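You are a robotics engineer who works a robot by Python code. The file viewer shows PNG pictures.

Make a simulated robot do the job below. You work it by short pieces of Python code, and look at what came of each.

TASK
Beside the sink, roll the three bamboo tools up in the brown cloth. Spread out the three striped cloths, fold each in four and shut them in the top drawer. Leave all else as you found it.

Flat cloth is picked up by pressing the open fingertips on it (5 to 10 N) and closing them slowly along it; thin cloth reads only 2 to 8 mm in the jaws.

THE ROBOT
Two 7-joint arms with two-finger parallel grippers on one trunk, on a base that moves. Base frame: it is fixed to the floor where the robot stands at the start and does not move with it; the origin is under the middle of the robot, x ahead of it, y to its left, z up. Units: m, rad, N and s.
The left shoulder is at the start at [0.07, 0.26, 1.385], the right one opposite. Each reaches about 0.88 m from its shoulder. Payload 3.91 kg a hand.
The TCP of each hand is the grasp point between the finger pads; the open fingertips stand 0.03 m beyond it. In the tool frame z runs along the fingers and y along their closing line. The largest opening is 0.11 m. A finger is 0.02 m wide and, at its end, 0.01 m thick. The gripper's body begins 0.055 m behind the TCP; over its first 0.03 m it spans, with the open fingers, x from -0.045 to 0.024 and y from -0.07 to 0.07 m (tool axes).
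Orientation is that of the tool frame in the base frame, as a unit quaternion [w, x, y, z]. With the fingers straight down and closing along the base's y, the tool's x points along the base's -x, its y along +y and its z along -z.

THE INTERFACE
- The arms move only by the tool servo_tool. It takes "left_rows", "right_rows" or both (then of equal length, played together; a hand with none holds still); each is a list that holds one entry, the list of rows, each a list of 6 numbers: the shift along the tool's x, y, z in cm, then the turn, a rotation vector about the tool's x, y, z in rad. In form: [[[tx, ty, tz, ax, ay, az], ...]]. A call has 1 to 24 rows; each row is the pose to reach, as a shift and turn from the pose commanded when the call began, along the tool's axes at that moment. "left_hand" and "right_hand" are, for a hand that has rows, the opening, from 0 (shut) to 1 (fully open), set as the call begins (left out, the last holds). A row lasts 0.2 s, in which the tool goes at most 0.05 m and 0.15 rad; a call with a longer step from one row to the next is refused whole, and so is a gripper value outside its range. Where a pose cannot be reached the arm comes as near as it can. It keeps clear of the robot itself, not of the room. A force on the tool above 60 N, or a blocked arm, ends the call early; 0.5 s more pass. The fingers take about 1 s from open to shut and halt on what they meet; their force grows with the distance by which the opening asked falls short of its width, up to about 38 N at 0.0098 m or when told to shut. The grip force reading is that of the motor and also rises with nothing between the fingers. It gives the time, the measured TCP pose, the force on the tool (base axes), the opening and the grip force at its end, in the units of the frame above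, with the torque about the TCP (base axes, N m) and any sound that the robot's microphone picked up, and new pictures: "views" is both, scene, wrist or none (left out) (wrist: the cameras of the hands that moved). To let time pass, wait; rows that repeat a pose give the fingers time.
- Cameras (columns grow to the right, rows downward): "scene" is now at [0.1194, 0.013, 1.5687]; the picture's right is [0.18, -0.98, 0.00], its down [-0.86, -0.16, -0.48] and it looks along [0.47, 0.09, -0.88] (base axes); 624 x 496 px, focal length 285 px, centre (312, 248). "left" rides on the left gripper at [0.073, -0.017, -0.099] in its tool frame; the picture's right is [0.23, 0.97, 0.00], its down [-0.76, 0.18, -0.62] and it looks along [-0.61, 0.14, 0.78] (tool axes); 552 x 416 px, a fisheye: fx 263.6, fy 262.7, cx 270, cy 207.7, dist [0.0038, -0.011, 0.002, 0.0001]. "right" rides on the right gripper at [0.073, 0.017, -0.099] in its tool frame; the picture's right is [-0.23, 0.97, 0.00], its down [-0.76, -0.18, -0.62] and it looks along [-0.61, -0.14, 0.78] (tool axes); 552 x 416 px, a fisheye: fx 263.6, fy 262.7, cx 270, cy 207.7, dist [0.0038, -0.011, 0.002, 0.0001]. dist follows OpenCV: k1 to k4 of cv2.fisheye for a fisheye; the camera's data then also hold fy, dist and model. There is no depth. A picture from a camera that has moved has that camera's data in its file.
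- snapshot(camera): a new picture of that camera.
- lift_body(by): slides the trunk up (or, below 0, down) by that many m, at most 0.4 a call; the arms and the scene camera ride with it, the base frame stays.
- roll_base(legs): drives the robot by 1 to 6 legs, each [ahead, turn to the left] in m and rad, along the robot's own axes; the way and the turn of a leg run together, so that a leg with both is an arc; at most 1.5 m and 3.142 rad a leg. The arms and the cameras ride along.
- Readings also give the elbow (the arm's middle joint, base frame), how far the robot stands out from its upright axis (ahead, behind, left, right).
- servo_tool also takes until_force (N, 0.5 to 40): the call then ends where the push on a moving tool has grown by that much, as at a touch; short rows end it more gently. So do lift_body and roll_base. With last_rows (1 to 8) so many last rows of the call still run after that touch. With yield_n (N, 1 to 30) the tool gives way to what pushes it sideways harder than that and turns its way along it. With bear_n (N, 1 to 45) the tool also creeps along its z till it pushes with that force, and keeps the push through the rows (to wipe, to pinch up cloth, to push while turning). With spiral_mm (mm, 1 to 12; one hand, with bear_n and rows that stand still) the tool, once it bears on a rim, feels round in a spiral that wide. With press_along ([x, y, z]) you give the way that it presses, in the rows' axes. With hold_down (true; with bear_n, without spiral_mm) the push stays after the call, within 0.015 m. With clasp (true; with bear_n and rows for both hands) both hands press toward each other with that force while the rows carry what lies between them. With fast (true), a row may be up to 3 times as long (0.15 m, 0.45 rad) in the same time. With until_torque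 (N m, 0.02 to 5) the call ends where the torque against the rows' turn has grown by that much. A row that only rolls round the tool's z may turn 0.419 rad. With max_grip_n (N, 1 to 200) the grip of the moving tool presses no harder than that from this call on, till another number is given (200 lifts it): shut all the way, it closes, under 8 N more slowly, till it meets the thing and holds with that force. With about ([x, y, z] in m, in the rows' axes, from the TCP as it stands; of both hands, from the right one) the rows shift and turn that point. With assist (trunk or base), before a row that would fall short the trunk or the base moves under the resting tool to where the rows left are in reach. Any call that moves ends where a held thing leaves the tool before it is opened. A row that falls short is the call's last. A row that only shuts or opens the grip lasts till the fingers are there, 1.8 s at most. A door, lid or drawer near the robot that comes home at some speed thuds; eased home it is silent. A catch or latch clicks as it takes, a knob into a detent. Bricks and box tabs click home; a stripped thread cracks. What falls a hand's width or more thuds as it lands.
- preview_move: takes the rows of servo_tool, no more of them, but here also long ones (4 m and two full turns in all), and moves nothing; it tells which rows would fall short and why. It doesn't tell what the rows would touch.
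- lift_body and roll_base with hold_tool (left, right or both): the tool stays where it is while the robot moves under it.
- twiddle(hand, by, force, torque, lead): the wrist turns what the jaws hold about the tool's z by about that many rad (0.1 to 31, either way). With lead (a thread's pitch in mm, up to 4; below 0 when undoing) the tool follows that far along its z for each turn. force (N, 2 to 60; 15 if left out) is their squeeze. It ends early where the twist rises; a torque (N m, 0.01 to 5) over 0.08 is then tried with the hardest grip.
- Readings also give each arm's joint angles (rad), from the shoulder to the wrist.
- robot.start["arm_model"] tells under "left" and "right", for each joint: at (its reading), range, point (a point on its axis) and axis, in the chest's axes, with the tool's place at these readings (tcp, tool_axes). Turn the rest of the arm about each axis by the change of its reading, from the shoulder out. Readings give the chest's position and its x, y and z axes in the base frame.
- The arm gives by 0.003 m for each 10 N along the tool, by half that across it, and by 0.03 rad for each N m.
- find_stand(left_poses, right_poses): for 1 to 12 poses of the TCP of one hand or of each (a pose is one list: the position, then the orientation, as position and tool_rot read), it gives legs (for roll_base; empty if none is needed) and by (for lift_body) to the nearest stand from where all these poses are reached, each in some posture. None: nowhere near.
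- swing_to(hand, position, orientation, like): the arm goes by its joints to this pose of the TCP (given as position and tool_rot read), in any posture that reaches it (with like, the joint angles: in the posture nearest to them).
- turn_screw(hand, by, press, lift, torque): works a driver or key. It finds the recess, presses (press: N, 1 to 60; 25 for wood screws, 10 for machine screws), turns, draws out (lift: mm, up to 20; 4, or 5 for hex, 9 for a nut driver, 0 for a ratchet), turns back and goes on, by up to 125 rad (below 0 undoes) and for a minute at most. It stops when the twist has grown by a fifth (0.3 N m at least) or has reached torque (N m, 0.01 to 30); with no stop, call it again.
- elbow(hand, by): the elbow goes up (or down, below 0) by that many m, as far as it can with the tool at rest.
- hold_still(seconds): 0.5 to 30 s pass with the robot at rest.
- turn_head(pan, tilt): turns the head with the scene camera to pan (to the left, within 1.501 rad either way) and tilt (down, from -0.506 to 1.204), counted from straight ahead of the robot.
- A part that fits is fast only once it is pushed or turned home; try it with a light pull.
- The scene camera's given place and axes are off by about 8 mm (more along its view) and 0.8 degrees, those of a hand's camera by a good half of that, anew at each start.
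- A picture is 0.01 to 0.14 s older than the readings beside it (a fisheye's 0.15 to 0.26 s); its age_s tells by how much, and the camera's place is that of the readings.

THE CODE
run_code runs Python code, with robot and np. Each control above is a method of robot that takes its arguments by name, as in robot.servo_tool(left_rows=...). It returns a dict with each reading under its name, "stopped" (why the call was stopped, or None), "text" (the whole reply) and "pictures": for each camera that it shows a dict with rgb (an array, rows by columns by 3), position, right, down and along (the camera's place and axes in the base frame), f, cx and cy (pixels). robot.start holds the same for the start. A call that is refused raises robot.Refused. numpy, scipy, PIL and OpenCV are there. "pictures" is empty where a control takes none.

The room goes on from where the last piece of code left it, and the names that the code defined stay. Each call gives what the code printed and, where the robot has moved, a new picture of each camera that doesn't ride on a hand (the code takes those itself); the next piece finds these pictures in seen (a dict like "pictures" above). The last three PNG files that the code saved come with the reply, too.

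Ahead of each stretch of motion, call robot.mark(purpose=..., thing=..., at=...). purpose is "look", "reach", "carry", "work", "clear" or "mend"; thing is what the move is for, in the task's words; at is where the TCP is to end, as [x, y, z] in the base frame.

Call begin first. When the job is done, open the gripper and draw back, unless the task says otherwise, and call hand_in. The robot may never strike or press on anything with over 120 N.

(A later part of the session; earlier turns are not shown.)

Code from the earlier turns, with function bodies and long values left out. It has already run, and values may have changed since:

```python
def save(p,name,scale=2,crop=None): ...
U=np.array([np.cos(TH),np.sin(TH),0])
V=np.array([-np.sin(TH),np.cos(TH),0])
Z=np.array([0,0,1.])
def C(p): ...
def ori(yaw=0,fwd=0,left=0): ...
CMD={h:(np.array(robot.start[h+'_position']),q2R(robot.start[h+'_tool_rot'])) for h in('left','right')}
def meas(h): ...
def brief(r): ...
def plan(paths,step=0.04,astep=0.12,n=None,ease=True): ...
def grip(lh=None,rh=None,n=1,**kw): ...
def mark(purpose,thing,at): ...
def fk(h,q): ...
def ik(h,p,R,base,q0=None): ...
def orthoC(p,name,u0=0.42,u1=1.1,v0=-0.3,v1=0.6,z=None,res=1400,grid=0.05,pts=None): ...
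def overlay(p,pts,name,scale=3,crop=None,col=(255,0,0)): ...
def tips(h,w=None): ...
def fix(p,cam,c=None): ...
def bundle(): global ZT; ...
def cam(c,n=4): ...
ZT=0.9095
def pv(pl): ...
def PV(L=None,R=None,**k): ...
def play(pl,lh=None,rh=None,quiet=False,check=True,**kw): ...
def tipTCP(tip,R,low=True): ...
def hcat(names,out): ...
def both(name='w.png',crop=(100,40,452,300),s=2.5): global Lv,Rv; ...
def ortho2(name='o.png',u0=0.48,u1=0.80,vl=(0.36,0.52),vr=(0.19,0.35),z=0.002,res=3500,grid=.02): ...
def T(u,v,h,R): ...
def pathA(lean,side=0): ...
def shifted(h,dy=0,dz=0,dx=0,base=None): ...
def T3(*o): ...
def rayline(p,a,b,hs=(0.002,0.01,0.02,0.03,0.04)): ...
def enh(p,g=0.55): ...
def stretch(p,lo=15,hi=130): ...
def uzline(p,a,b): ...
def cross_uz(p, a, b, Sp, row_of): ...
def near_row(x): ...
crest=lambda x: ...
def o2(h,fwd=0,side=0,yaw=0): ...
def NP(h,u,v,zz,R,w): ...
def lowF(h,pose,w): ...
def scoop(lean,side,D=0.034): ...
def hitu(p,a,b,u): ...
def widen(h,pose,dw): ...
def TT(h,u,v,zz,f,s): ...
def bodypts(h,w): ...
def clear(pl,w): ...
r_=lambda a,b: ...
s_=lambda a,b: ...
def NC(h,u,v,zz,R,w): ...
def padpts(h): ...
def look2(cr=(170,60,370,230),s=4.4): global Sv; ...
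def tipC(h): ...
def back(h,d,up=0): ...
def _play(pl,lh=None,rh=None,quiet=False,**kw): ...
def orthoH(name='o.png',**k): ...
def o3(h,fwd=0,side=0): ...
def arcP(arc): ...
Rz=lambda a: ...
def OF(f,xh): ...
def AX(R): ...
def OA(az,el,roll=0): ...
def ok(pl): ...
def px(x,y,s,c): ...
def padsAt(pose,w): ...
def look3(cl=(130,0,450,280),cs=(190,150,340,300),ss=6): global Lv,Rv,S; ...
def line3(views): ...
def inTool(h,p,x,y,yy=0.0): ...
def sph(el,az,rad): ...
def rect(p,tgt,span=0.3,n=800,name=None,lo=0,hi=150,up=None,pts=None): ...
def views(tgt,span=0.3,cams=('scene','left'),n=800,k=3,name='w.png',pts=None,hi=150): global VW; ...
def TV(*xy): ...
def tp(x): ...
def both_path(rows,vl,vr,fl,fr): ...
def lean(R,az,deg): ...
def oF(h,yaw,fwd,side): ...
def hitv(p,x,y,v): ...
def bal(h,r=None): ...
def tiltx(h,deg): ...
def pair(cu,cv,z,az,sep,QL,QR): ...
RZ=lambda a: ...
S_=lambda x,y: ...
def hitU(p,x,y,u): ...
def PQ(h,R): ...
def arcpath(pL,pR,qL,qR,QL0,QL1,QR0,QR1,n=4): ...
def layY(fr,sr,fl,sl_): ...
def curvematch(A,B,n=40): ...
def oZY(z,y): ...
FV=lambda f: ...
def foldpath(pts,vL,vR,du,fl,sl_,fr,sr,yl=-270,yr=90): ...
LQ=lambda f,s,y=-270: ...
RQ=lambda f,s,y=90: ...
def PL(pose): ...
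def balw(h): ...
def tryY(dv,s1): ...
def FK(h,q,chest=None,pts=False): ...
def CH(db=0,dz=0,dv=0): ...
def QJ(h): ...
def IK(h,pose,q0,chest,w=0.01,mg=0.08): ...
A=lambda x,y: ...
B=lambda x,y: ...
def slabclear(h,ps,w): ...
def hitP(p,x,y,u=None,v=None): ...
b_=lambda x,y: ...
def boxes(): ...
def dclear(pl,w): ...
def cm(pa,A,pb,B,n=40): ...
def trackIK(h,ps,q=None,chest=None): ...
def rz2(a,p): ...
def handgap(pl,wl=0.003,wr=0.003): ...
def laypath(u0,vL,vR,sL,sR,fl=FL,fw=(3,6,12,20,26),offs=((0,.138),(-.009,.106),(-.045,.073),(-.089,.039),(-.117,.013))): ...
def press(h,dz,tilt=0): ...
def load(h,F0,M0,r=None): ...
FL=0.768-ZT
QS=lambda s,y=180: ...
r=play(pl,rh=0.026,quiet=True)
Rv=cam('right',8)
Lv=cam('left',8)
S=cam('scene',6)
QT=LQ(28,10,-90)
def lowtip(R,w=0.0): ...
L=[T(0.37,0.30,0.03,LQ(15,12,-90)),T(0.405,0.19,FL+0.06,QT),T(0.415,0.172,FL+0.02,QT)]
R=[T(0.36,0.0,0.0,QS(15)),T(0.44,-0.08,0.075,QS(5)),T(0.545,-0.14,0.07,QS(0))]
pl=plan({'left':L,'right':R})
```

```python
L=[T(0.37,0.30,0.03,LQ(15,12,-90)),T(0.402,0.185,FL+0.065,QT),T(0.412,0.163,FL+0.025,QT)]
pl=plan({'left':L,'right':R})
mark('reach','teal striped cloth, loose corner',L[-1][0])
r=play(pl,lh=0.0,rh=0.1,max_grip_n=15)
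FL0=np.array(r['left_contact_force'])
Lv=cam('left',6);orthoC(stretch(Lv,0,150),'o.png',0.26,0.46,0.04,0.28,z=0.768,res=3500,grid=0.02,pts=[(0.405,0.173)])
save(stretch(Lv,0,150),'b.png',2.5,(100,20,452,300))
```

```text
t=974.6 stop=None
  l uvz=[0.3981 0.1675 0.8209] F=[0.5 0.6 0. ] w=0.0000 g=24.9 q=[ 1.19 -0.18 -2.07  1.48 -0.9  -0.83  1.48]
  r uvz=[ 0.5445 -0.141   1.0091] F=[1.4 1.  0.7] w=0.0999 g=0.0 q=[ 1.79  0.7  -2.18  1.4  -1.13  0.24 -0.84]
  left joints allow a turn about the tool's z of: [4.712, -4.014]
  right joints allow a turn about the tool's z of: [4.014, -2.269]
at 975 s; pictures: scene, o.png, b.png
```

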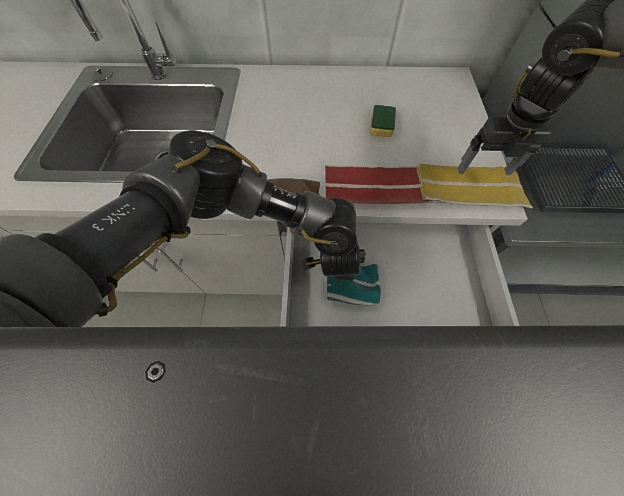

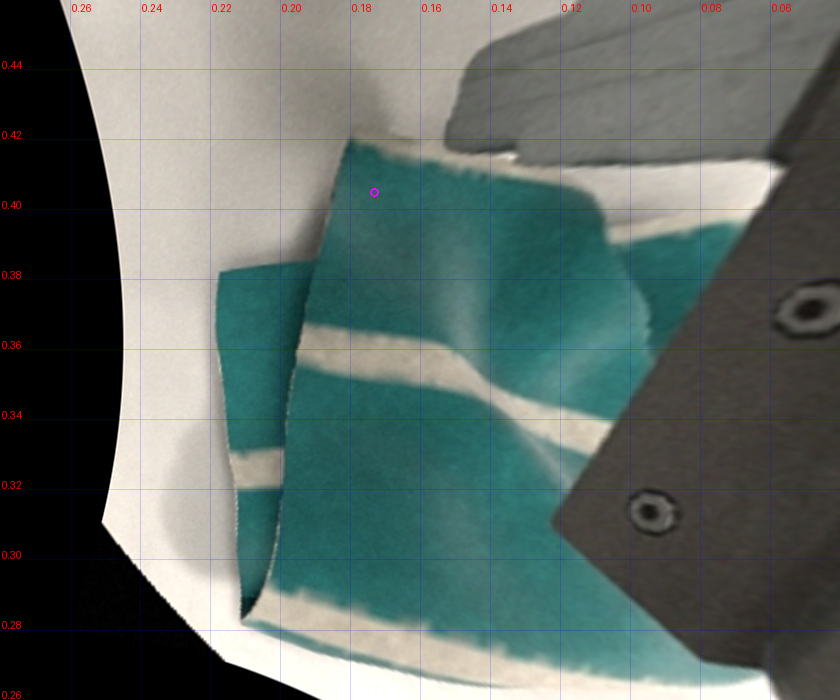

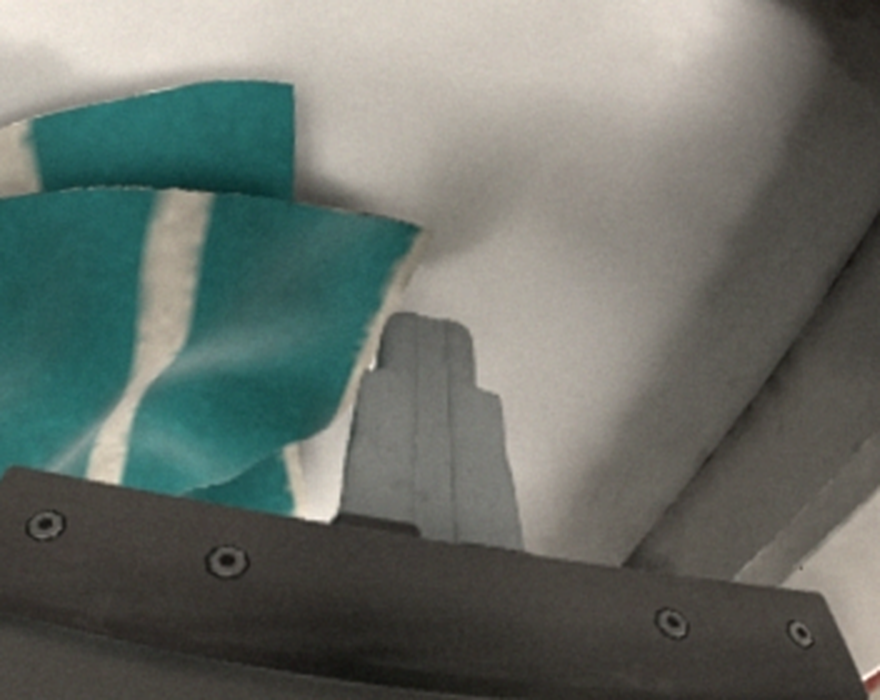

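```python
r=play(plan({'left':[T(0.415,0.160,FL+0.012,QT),T(0.415,0.160,FL+0.001,QT)]},n=7,ease=False),until_force=2,check=False)
print(tipC('left')-[0,0,FL],np.array(r['left_contact_force'])-FL0)
```

```text
t=976.6 stop=stopped in row 7 (left hand): the force on the tool changed by as much as was asked; the commanded pose now lies on the row's line, as far along as the tool got
  l uvz=[0.4015 0.1644 0.8014] F=[0.7 0.3 1.1] w=0.0000 g=24.8 q=[ 1.16 -0.19 -2.1   1.41 -0.82 -0.82  1.41]
  r uvz=[ 0.5446 -0.1411  1.0087] F=[1.8 1.1 0.5] w=0.0999 g=0.1 q=[ 1.79  0.71 -2.18  1.41 -1.13  0.24 -0.84]
  left joints allow a turn about the tool's z of: [4.712, -4.014]
  stopped in row 7 (left hand): the force on the tool changed by as much as was asked; the commanded pose now lies on the row's line, as far along as the tool got
[0.4156 0.159  0.0074] [ 0.3 -0.3  1.1]
at 977 s; pictures: scene
```

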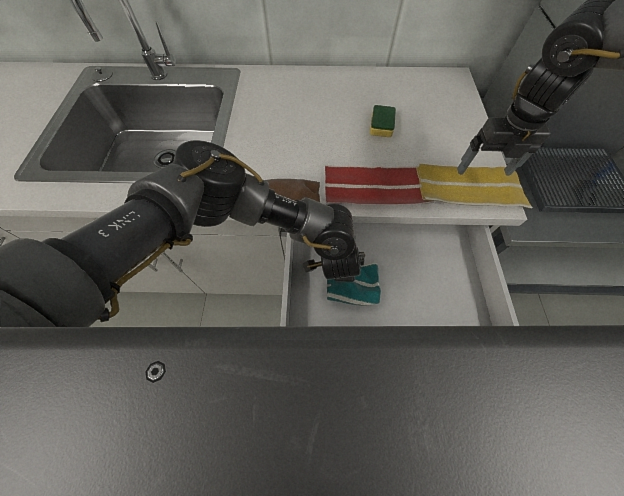

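```python
p,R_=CMD['left']
pl=plan({'left':[(p-Z*0.0007+V*0.002,R_),(p-Z*0.0007+V*0.018-U*0.008,R_),(p-Z*0.0007+V*0.031-U*0.018,R_)]},step=0.006)
mark('work','teal striped cloth, smoothing the top layer',pl['left'][-1][0])
r=play(pl,check=False);print(np.array(r['left_contact_force'])-FL0)
Lv=cam('left',6);orthoC(stretch(Lv,0,150),'o1.png',0.25,0.45,0.05,0.29,z=0.770,res=3500,grid=0.02)
S=cam('scene',6);orthoC(stretch(S,0,150),'o2.png',0.25,0.45,0.05,0.29,z=0.775,res=3500,grid=0.02);hcat(['o1.png','o2.png'],'o.png')
```

```text
t=978.4 stop=None
  l uvz=[0.3832 0.1952 0.8012] F=[1.3 0.3 1.5] w=0.0000 g=24.7 q=[ 1.15 -0.12 -2.11  1.54 -0.84 -0.89  1.45]
  r uvz=[ 0.5445 -0.1408  1.0091] F=[1.4 1.3 0.4] w=0.0999 g=0.1 q=[ 1.79  0.71 -2.18  1.41 -1.13  0.24 -0.84]
  left joints allow a turn about the tool's z of: [4.887, -4.363]
[ 0.8 -0.2  1.5]
at 978 s; pictures: scene, o.png
```

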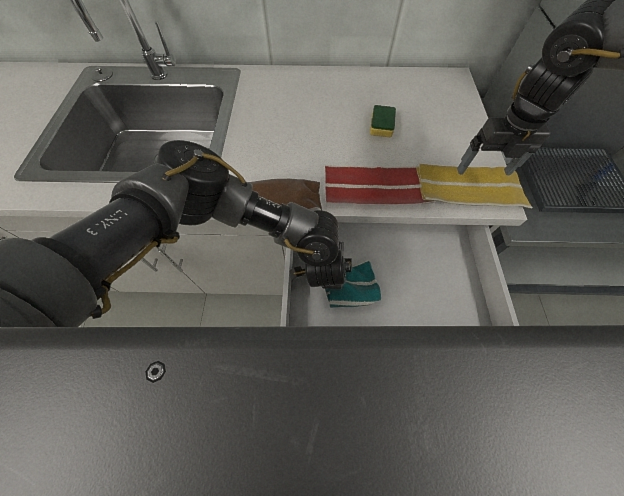

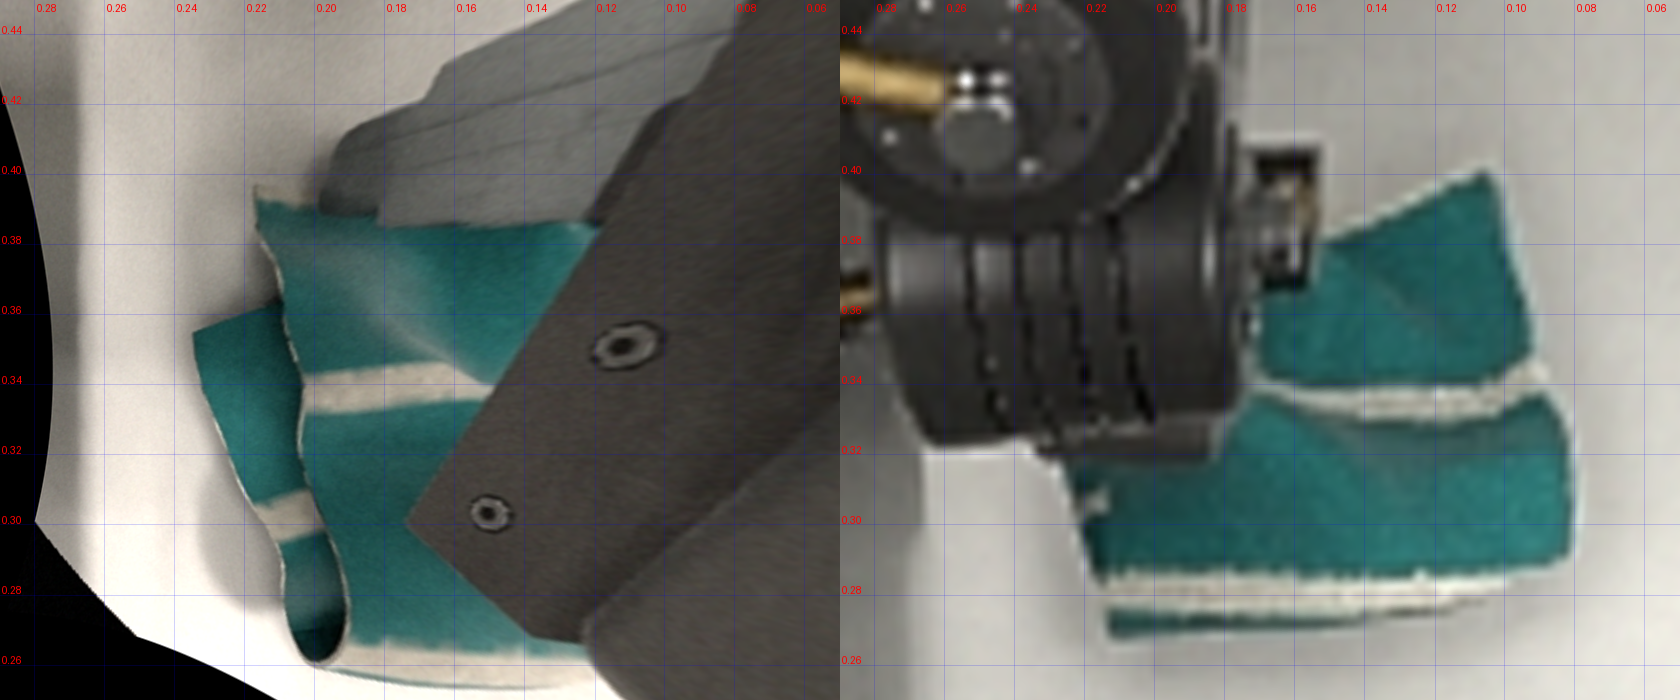

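```python
L=[T(0.39,0.195,FL+0.04,QT),T(0.375,0.23,FL+0.11,LQ(20,10,-90))]
pl=plan({'left':L},step=0.025);mark('clear','teal striped cloth',L[-1][0])
r=play(pl,quiet=True)
Lv=cam('left',6);orthoC(stretch(Lv,0,150),'o1.png',0.23,0.45,0.05,0.29,z=0.775,res=3500,grid=0.02)
S=cam('scene',6);orthoC(stretch(S,0,150),'o2.png',0.23,0.45,0.05,0.29,z=0.775,res=3500,grid=0.02);hcat(['o1.png','o2.png'],'o.png')
Rv=cam('right',6);save(stretch(Rv,0,170),'b.png',2)
```

```text
at 980 s; pictures: scene, o.png, b.png
```

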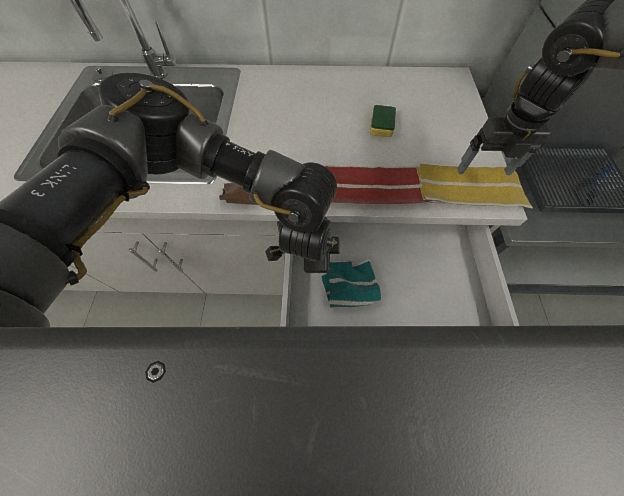

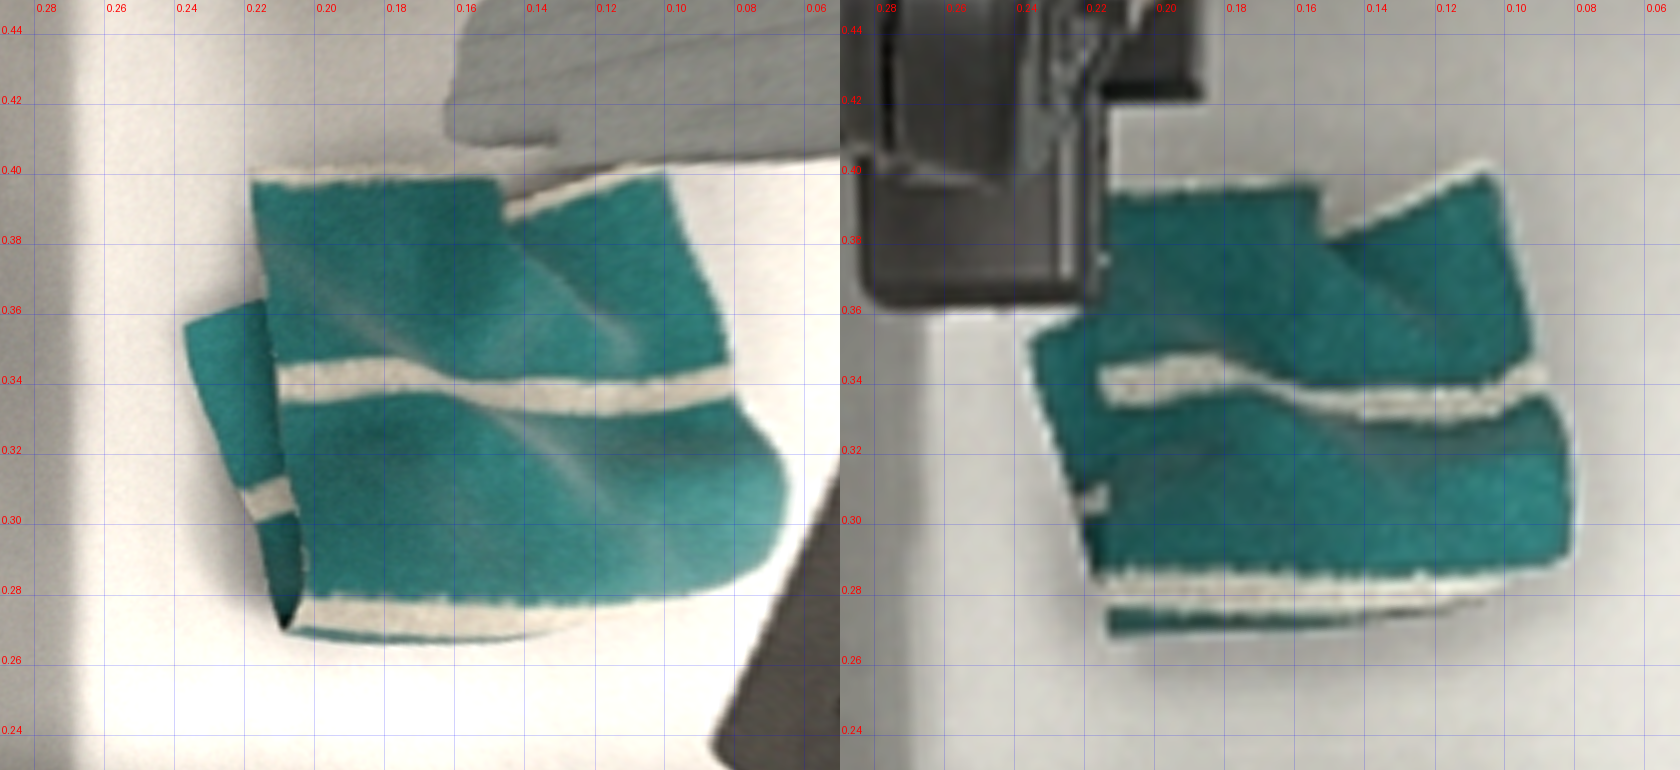

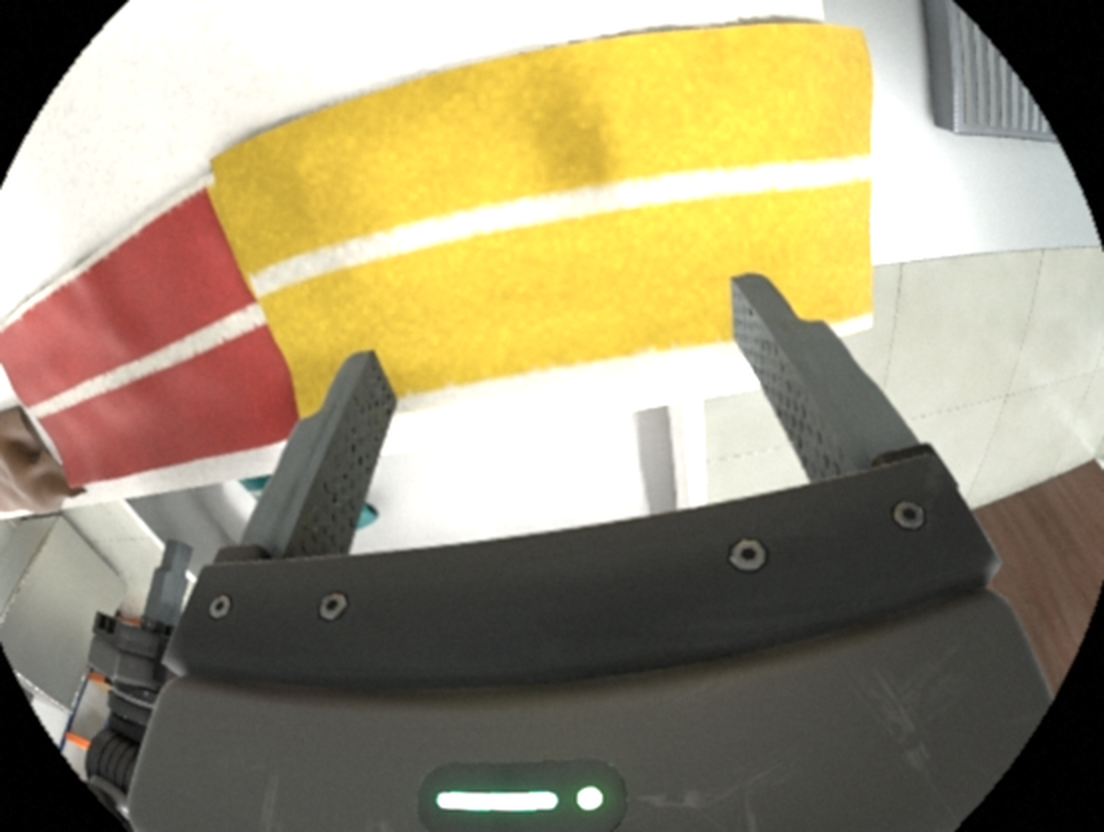

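```python
Qp=ori(179)
pl=plan({'left':[T(0.36,0.30,0.02,LQ(10,12,-90)),T(0.34,0.42,0.07,LQ(0,15,-90))],'right':[T(0.556,-0.144,0.035,Qp),T(0.56,-0.145,0.012,Qp)]},step=0.035)
print(len(pl['left']),dclear({'left':pl['left']},0.0))
mark('reach','yellow striped cloth, middle of the strip',T(0.56,-0.145,0,Qp)[0])
r=play(pl,quiet=True)
F0=np.array(r['right_contact_force']);M0=np.array(r['right_moment'])
r=play({'right':[T(0.56,-0.145,hh,Qp) for hh in (0.007,0.003,0.001,0.0002,0.0002,0.0002)]},quiet=True,check=False)
print(load('right',F0,M0),tp(meas('right')),tipC('right'))
```

```text
8 {'left': {'front': (0.179, 0.13), 'L': (0.07, 0.101), 'R': (0.428, 0.42), 'floor': (0.123, 0.18), 'slab': (0.076, 0.087), 'handle': (0.232, 0.196)}}
{'Fz': 6.3, 'bal': 0.23, 'F': array([ 0.8, -0.8,  6.3]), 'w': 0.0999} [ 0.5606 -0.1453  0.0026] [ 0.56   -0.145   0.0002]
at 984 s; pictures: scene
```

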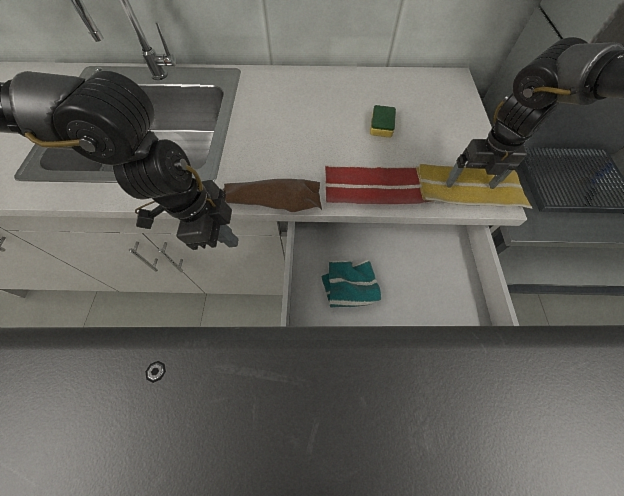

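```python
mark('work','yellow striped cloth, second fold',CMD['right'][0])
r=grip(rh=0.026,n=14,check=False,max_grip_n=7.5,quiet=True);print(load('right',F0,M0),r['right_grasp_force'])
views((0.56,-0.145,0.015),0.2,cams=('scene','right'),n=880,k=6,hi=190)
```

```text
{'Fz': 6.2, 'bal': 0.2, 'F': array([-0.8,  0.5,  6.2]), 'w': 0.0251} 1.2
at 991 s; pictures: scene, w.png
```

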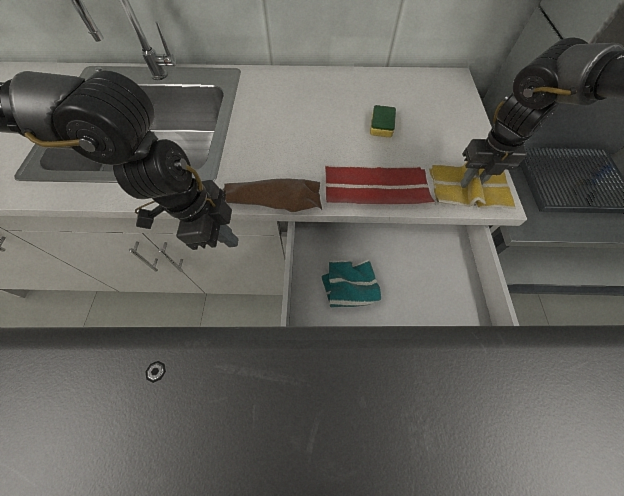

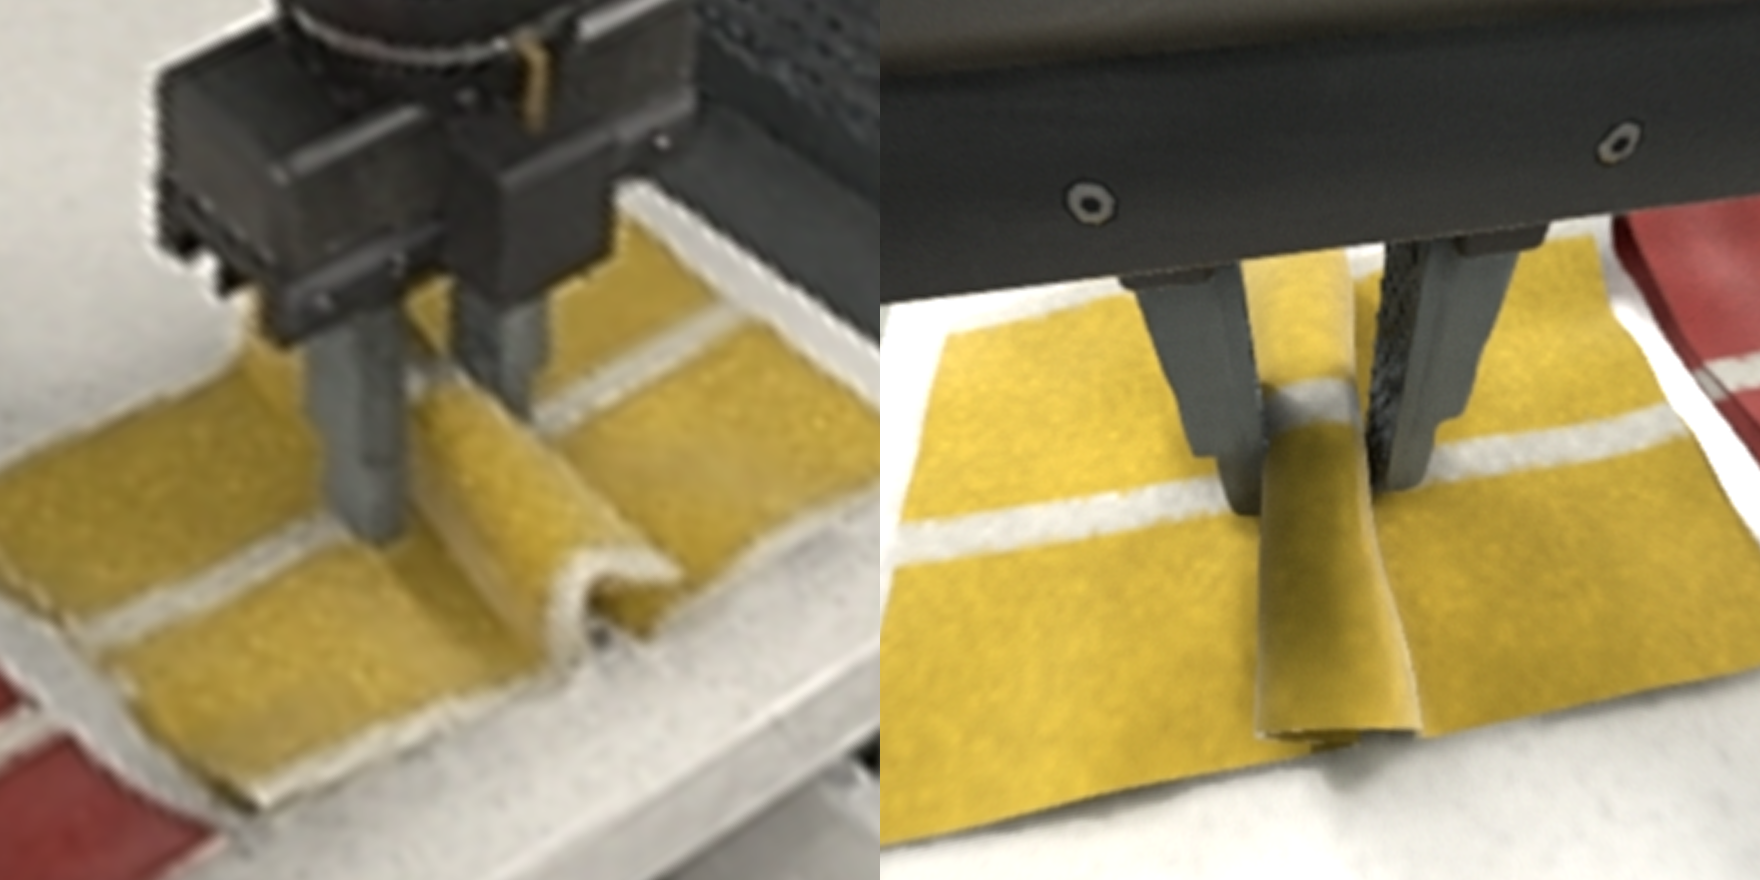

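```python
p,R_=CMD['right']
r=play({'right':[(p+Z*d,R_) for d in (0.005,0.0065)]},check=False,quiet=True)
r=grip(rh=0.0,n=9,check=False,max_grip_n=7.5,quiet=True);print(load('right',F0,M0),r['right_grasp_force'],tp(meas('right')))
views((0.56,-0.145,0.015),0.2,cams=('scene','right'),n=880,k=6,hi=190)
```

```text
{'Fz': -0.2, 'bal': -8.87, 'F': array([-0.2,  0.2, -0.2]), 'w': 0.0141} 5.3 [ 0.5604 -0.1455  0.0063]
at 995 s; pictures: scene, w.png
```

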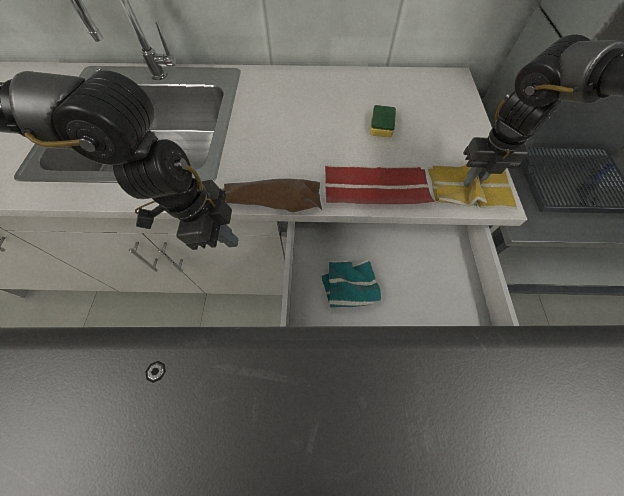

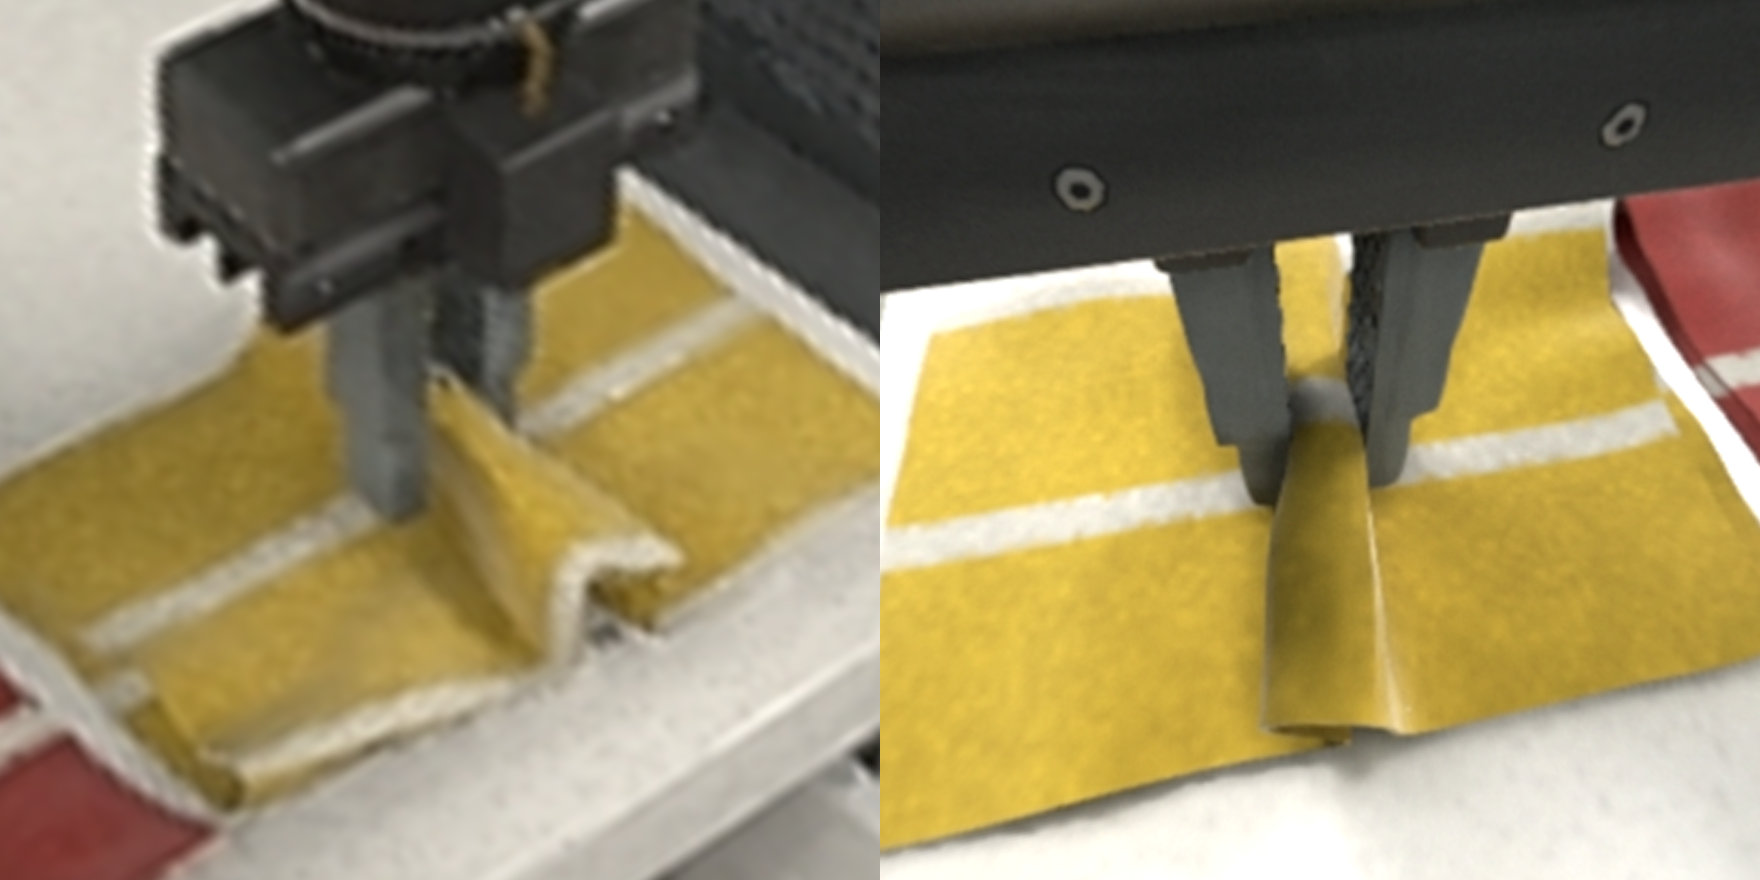

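```python
p,R_=CMD['right']
r=play(plan({'right':[(p+Z*0.04,R_)]},step=0.012),check=False,quiet=True);print(r['right_grip_width'],r['right_grasp_force'])
views((0.56,-0.145,0.035),0.2,cams=('scene','right'),n=880,k=6,hi=190)
```

```text
0.0141 4.5
at 996 s; pictures: scene, w.png
```

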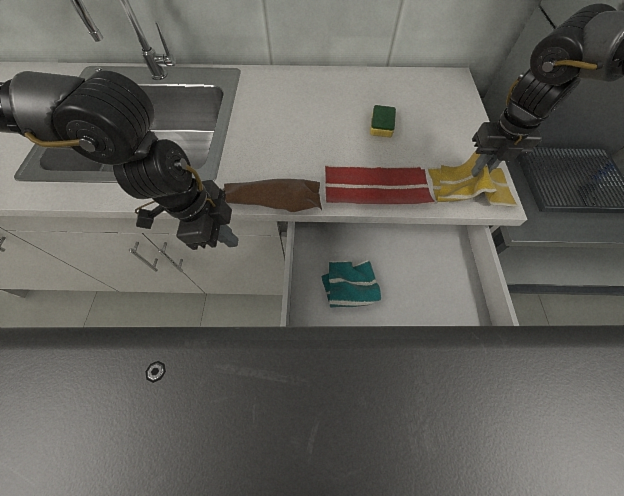

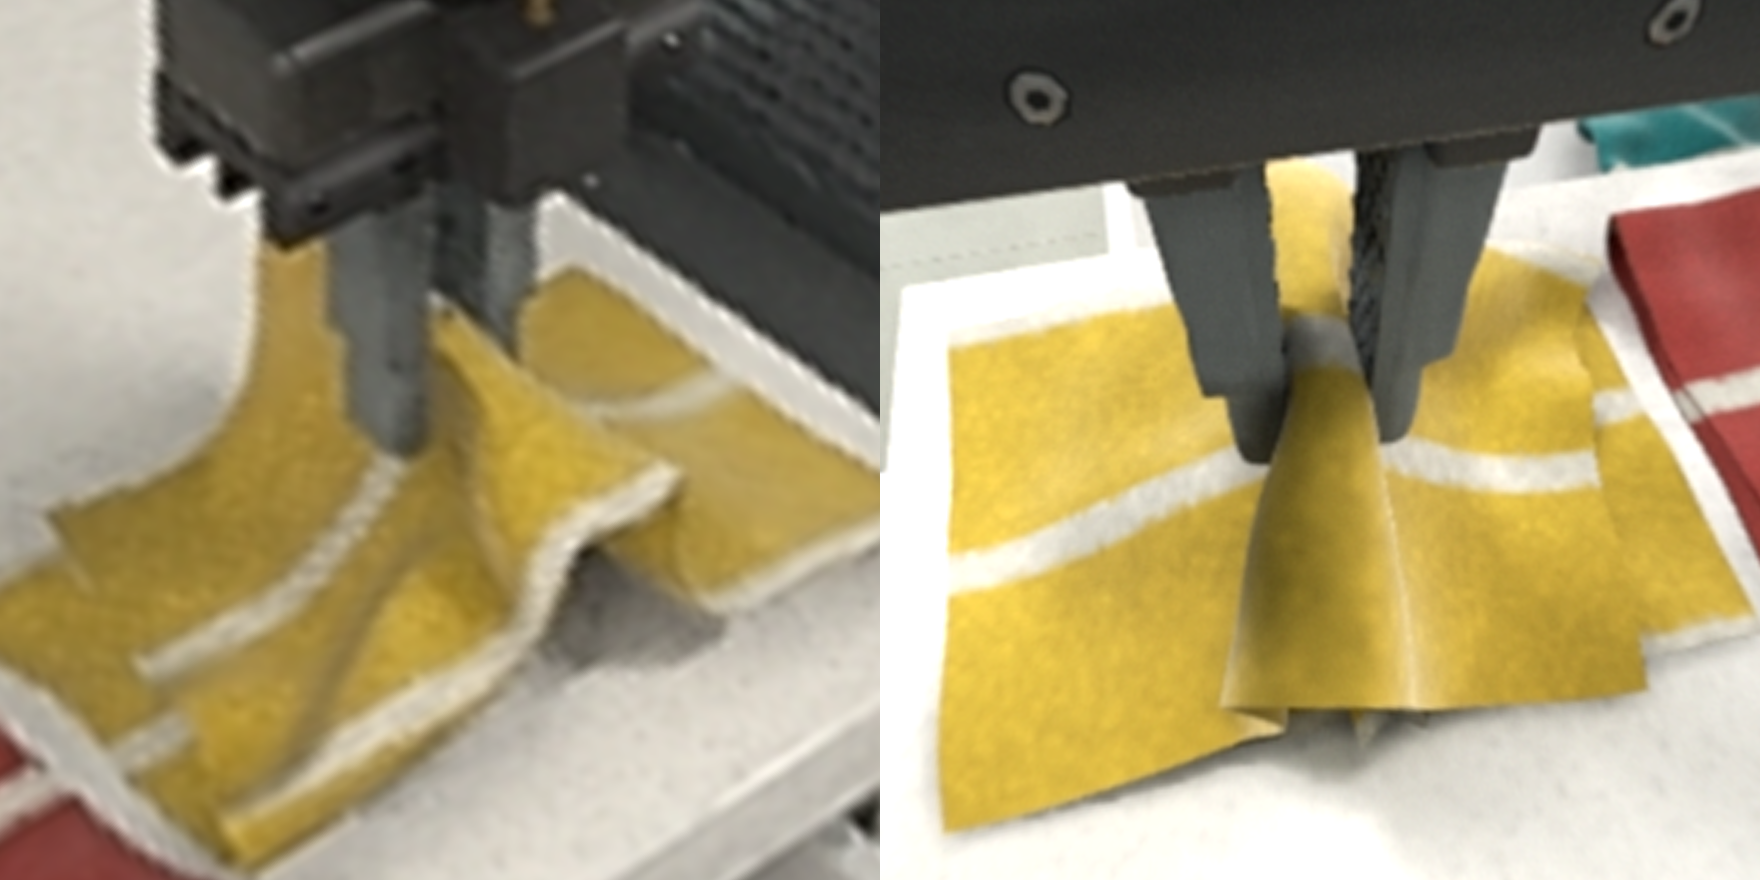

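```python
Rv=cam('right',10);S=cam('scene',10)
rect(Rv,(0.615,-0.14,0.02),0.10,880,'a.png',hi=170);rect(S,(0.51,-0.13,0.025),0.12,880,'b.png',hi=170);hcat(['a.png','b.png'],'w.png')
orthoC(stretch(Rv,0,190),'o1.png',0.47,0.66,-0.27,-0.02,z=ZT+0.002,res=3500,grid=0.02)
orthoC(stretch(S,0,190),'o2.png',0.47,0.66,-0.27,-0.02,z=ZT+0.002,res=3500,grid=0.02);hcat(['o1.png','o2.png'],'o.png')
```

```text
at 996 s; pictures: w.png, o.png
```

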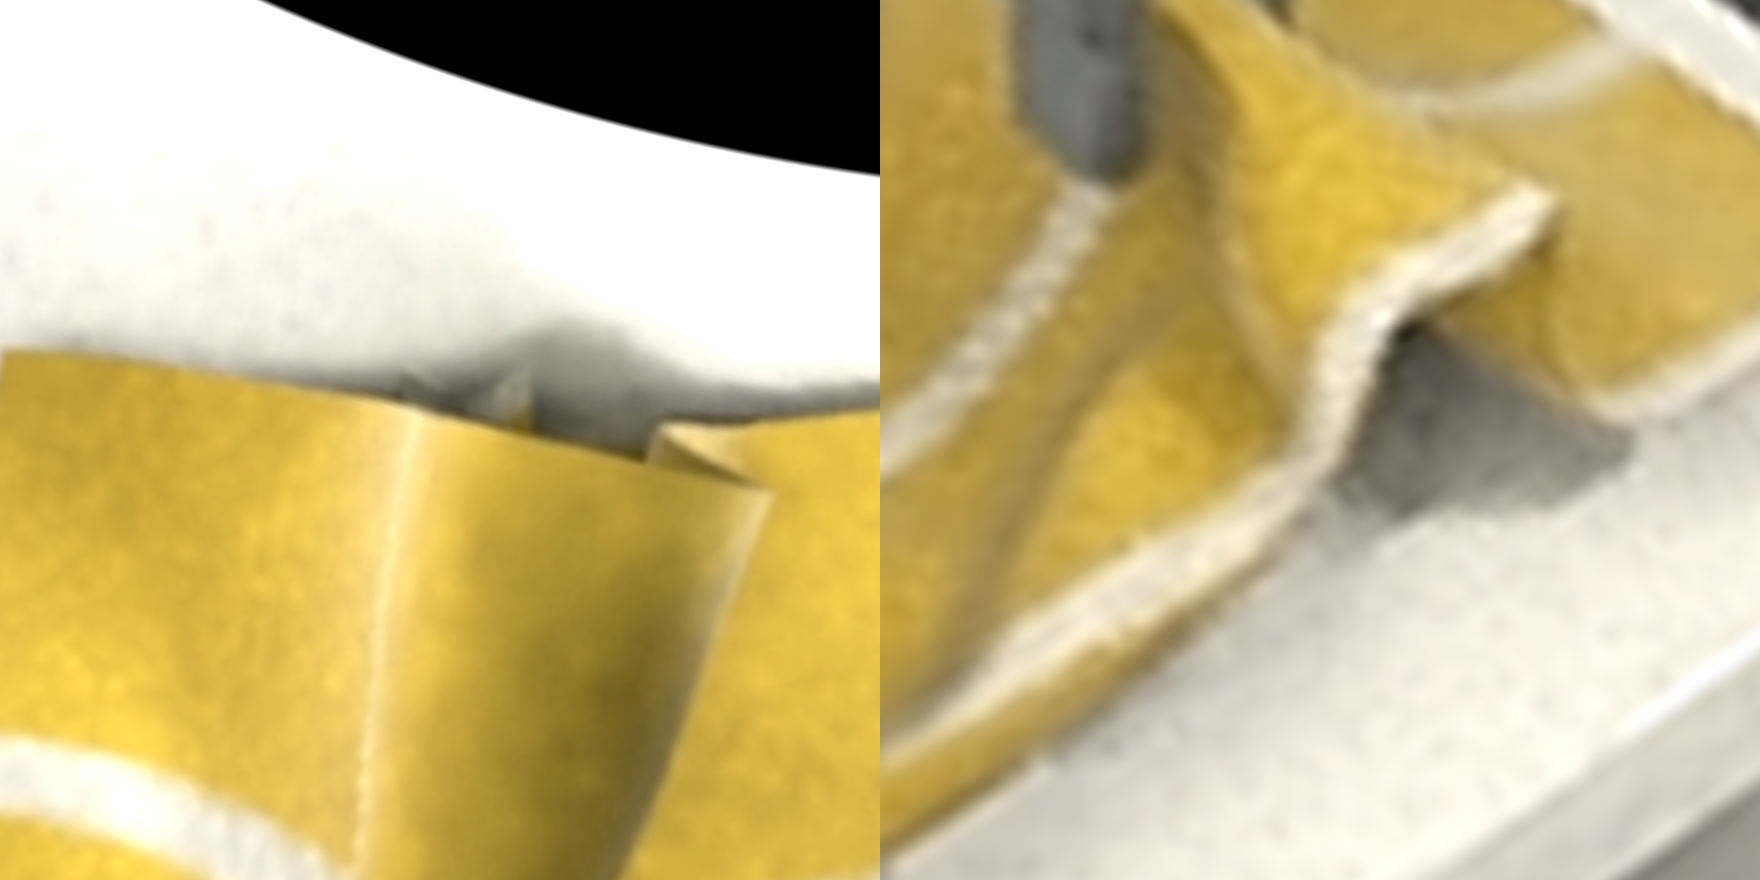

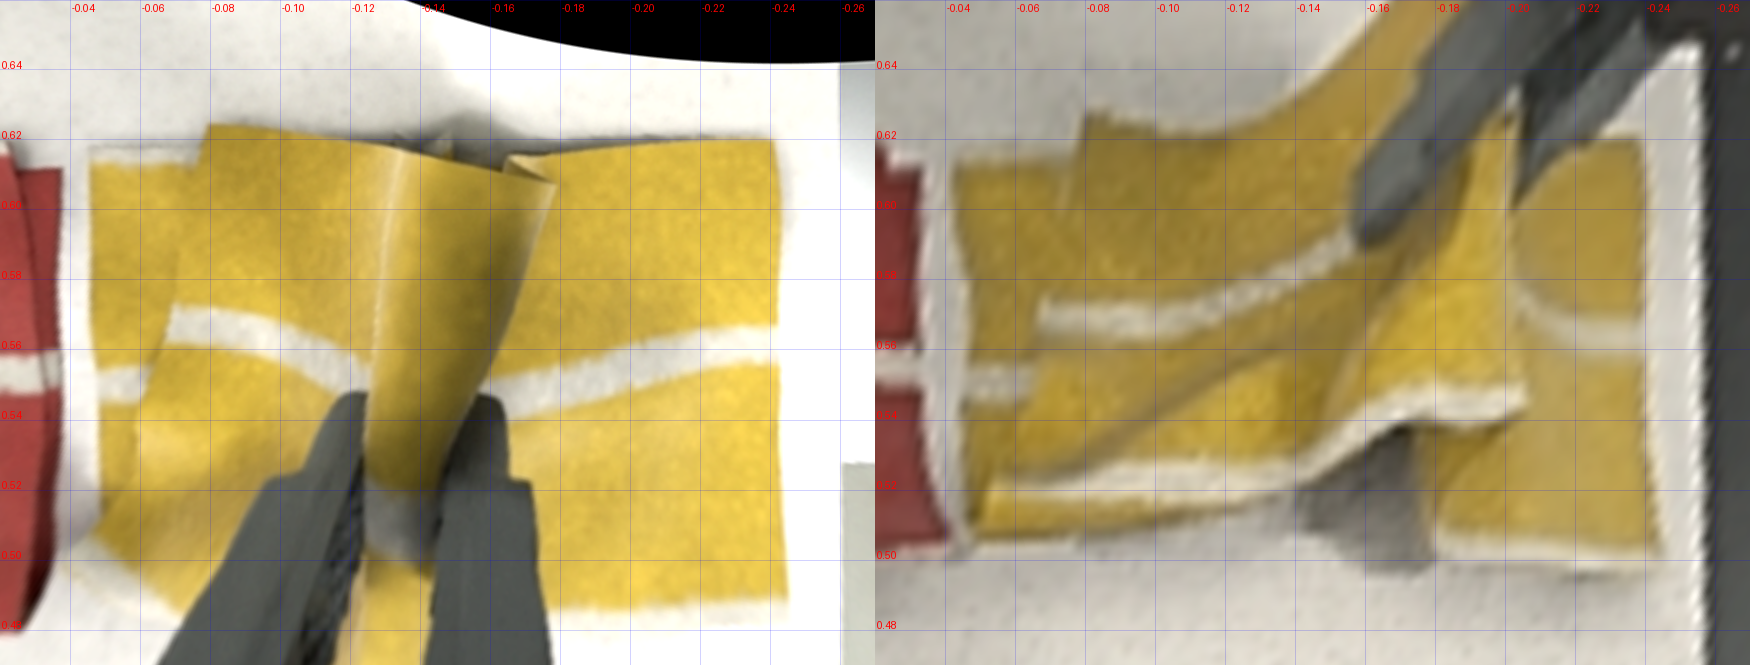

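```python
mark('mend','yellow striped cloth, inner layer not held',T(0.56,-0.14,0.008,Qp)[0])
r=play(plan({'right':[T(0.56,-0.139,0.022,Qp),T(0.56,-0.139,0.009,Qp)]},step=0.01),check=False,quiet=True);print(r['right_grip_width'],r['right_grasp_force'])
def look2(u0,u1,v0,v1,z,hi=190,res=3500,h='right'):
    global S,Hv
    Hv=cam(h,6);S=cam('scene',6)
    orthoC(stretch(Hv,0,hi),'o1.png',u0,u1,v0,v1,z=z,res=res,grid=0.02)
    orthoC(stretch(S,0,hi),'o2.png',u0,u1,v0,v1,z=z,res=res,grid=0.02);hcat(['o1.png','o2.png'],'o.png')
look2(0.47,0.66,-0.27,-0.02,ZT+0.002)
```

```text
0.0141 4.5
at 998 s; pictures: scene, o.png
```

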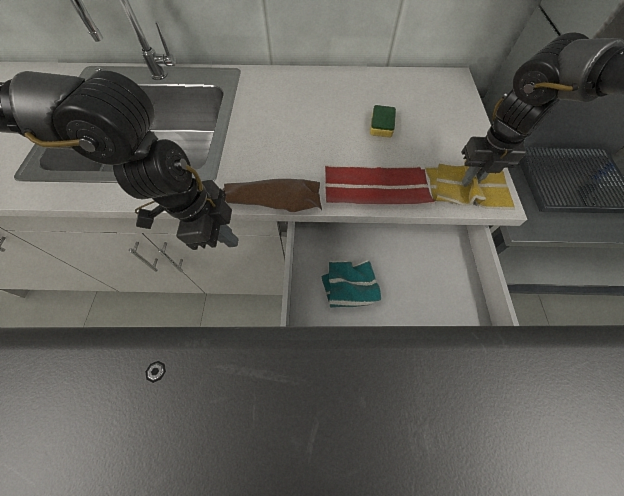

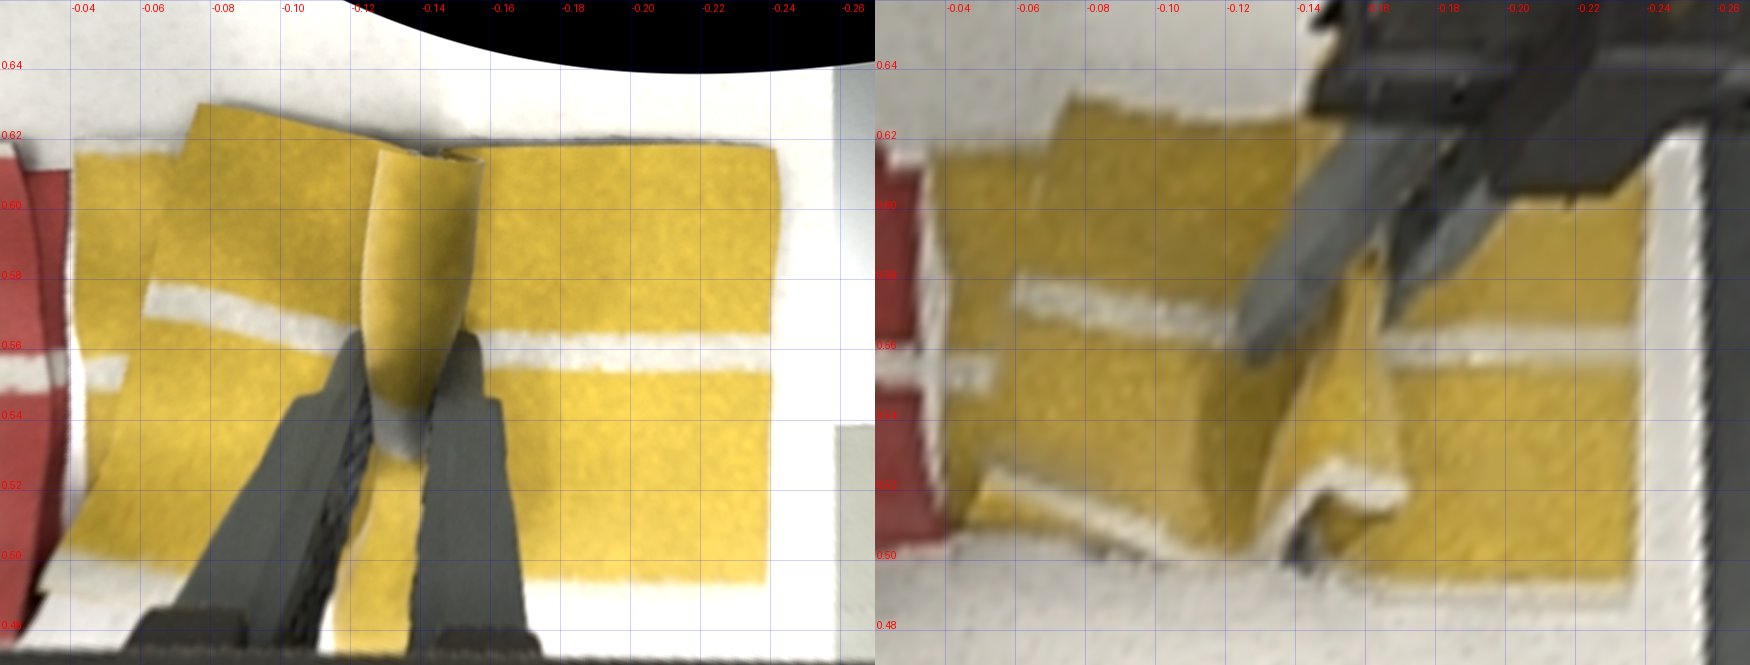

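```python
mark('clear','yellow striped cloth',T(0.56,-0.139,0.06,Qp)[0])
r=play({'right':[T(0.56,-0.139,hh,Qp) for hh in (0.009,0.009,0.011,0.018,0.035,0.055)]},rh=0.05,quiet=True,check=False,max_grip_n=15)
Qr=ori(180)
pl=plan({'right':[T(0.558,-0.09,0.07,Qr),T(0.555,0.06,0.05,Qr),T(0.555,0.097,0.014,Qr)]},step=0.04)
mark('reach','red striped cloth, middle of the strip',T(0.555,0.097,0,Qr)[0])
r=play(pl,rh=0.082,quiet=True)
F0=np.array(r['right_contact_force']);M0=np.array(r['right_moment'])
look2(0.47,0.66,-0.06,0.25,ZT+0.002,res=2850)
S=cam('scene',6);orthoC(stretch(S,0,190),'y.png',0.47,0.66,-0.29,0.0,z=ZT+0.002,res=3500,grid=0.02)
```

```text
at 1003 s; pictures: scene, o.png, y.png
```

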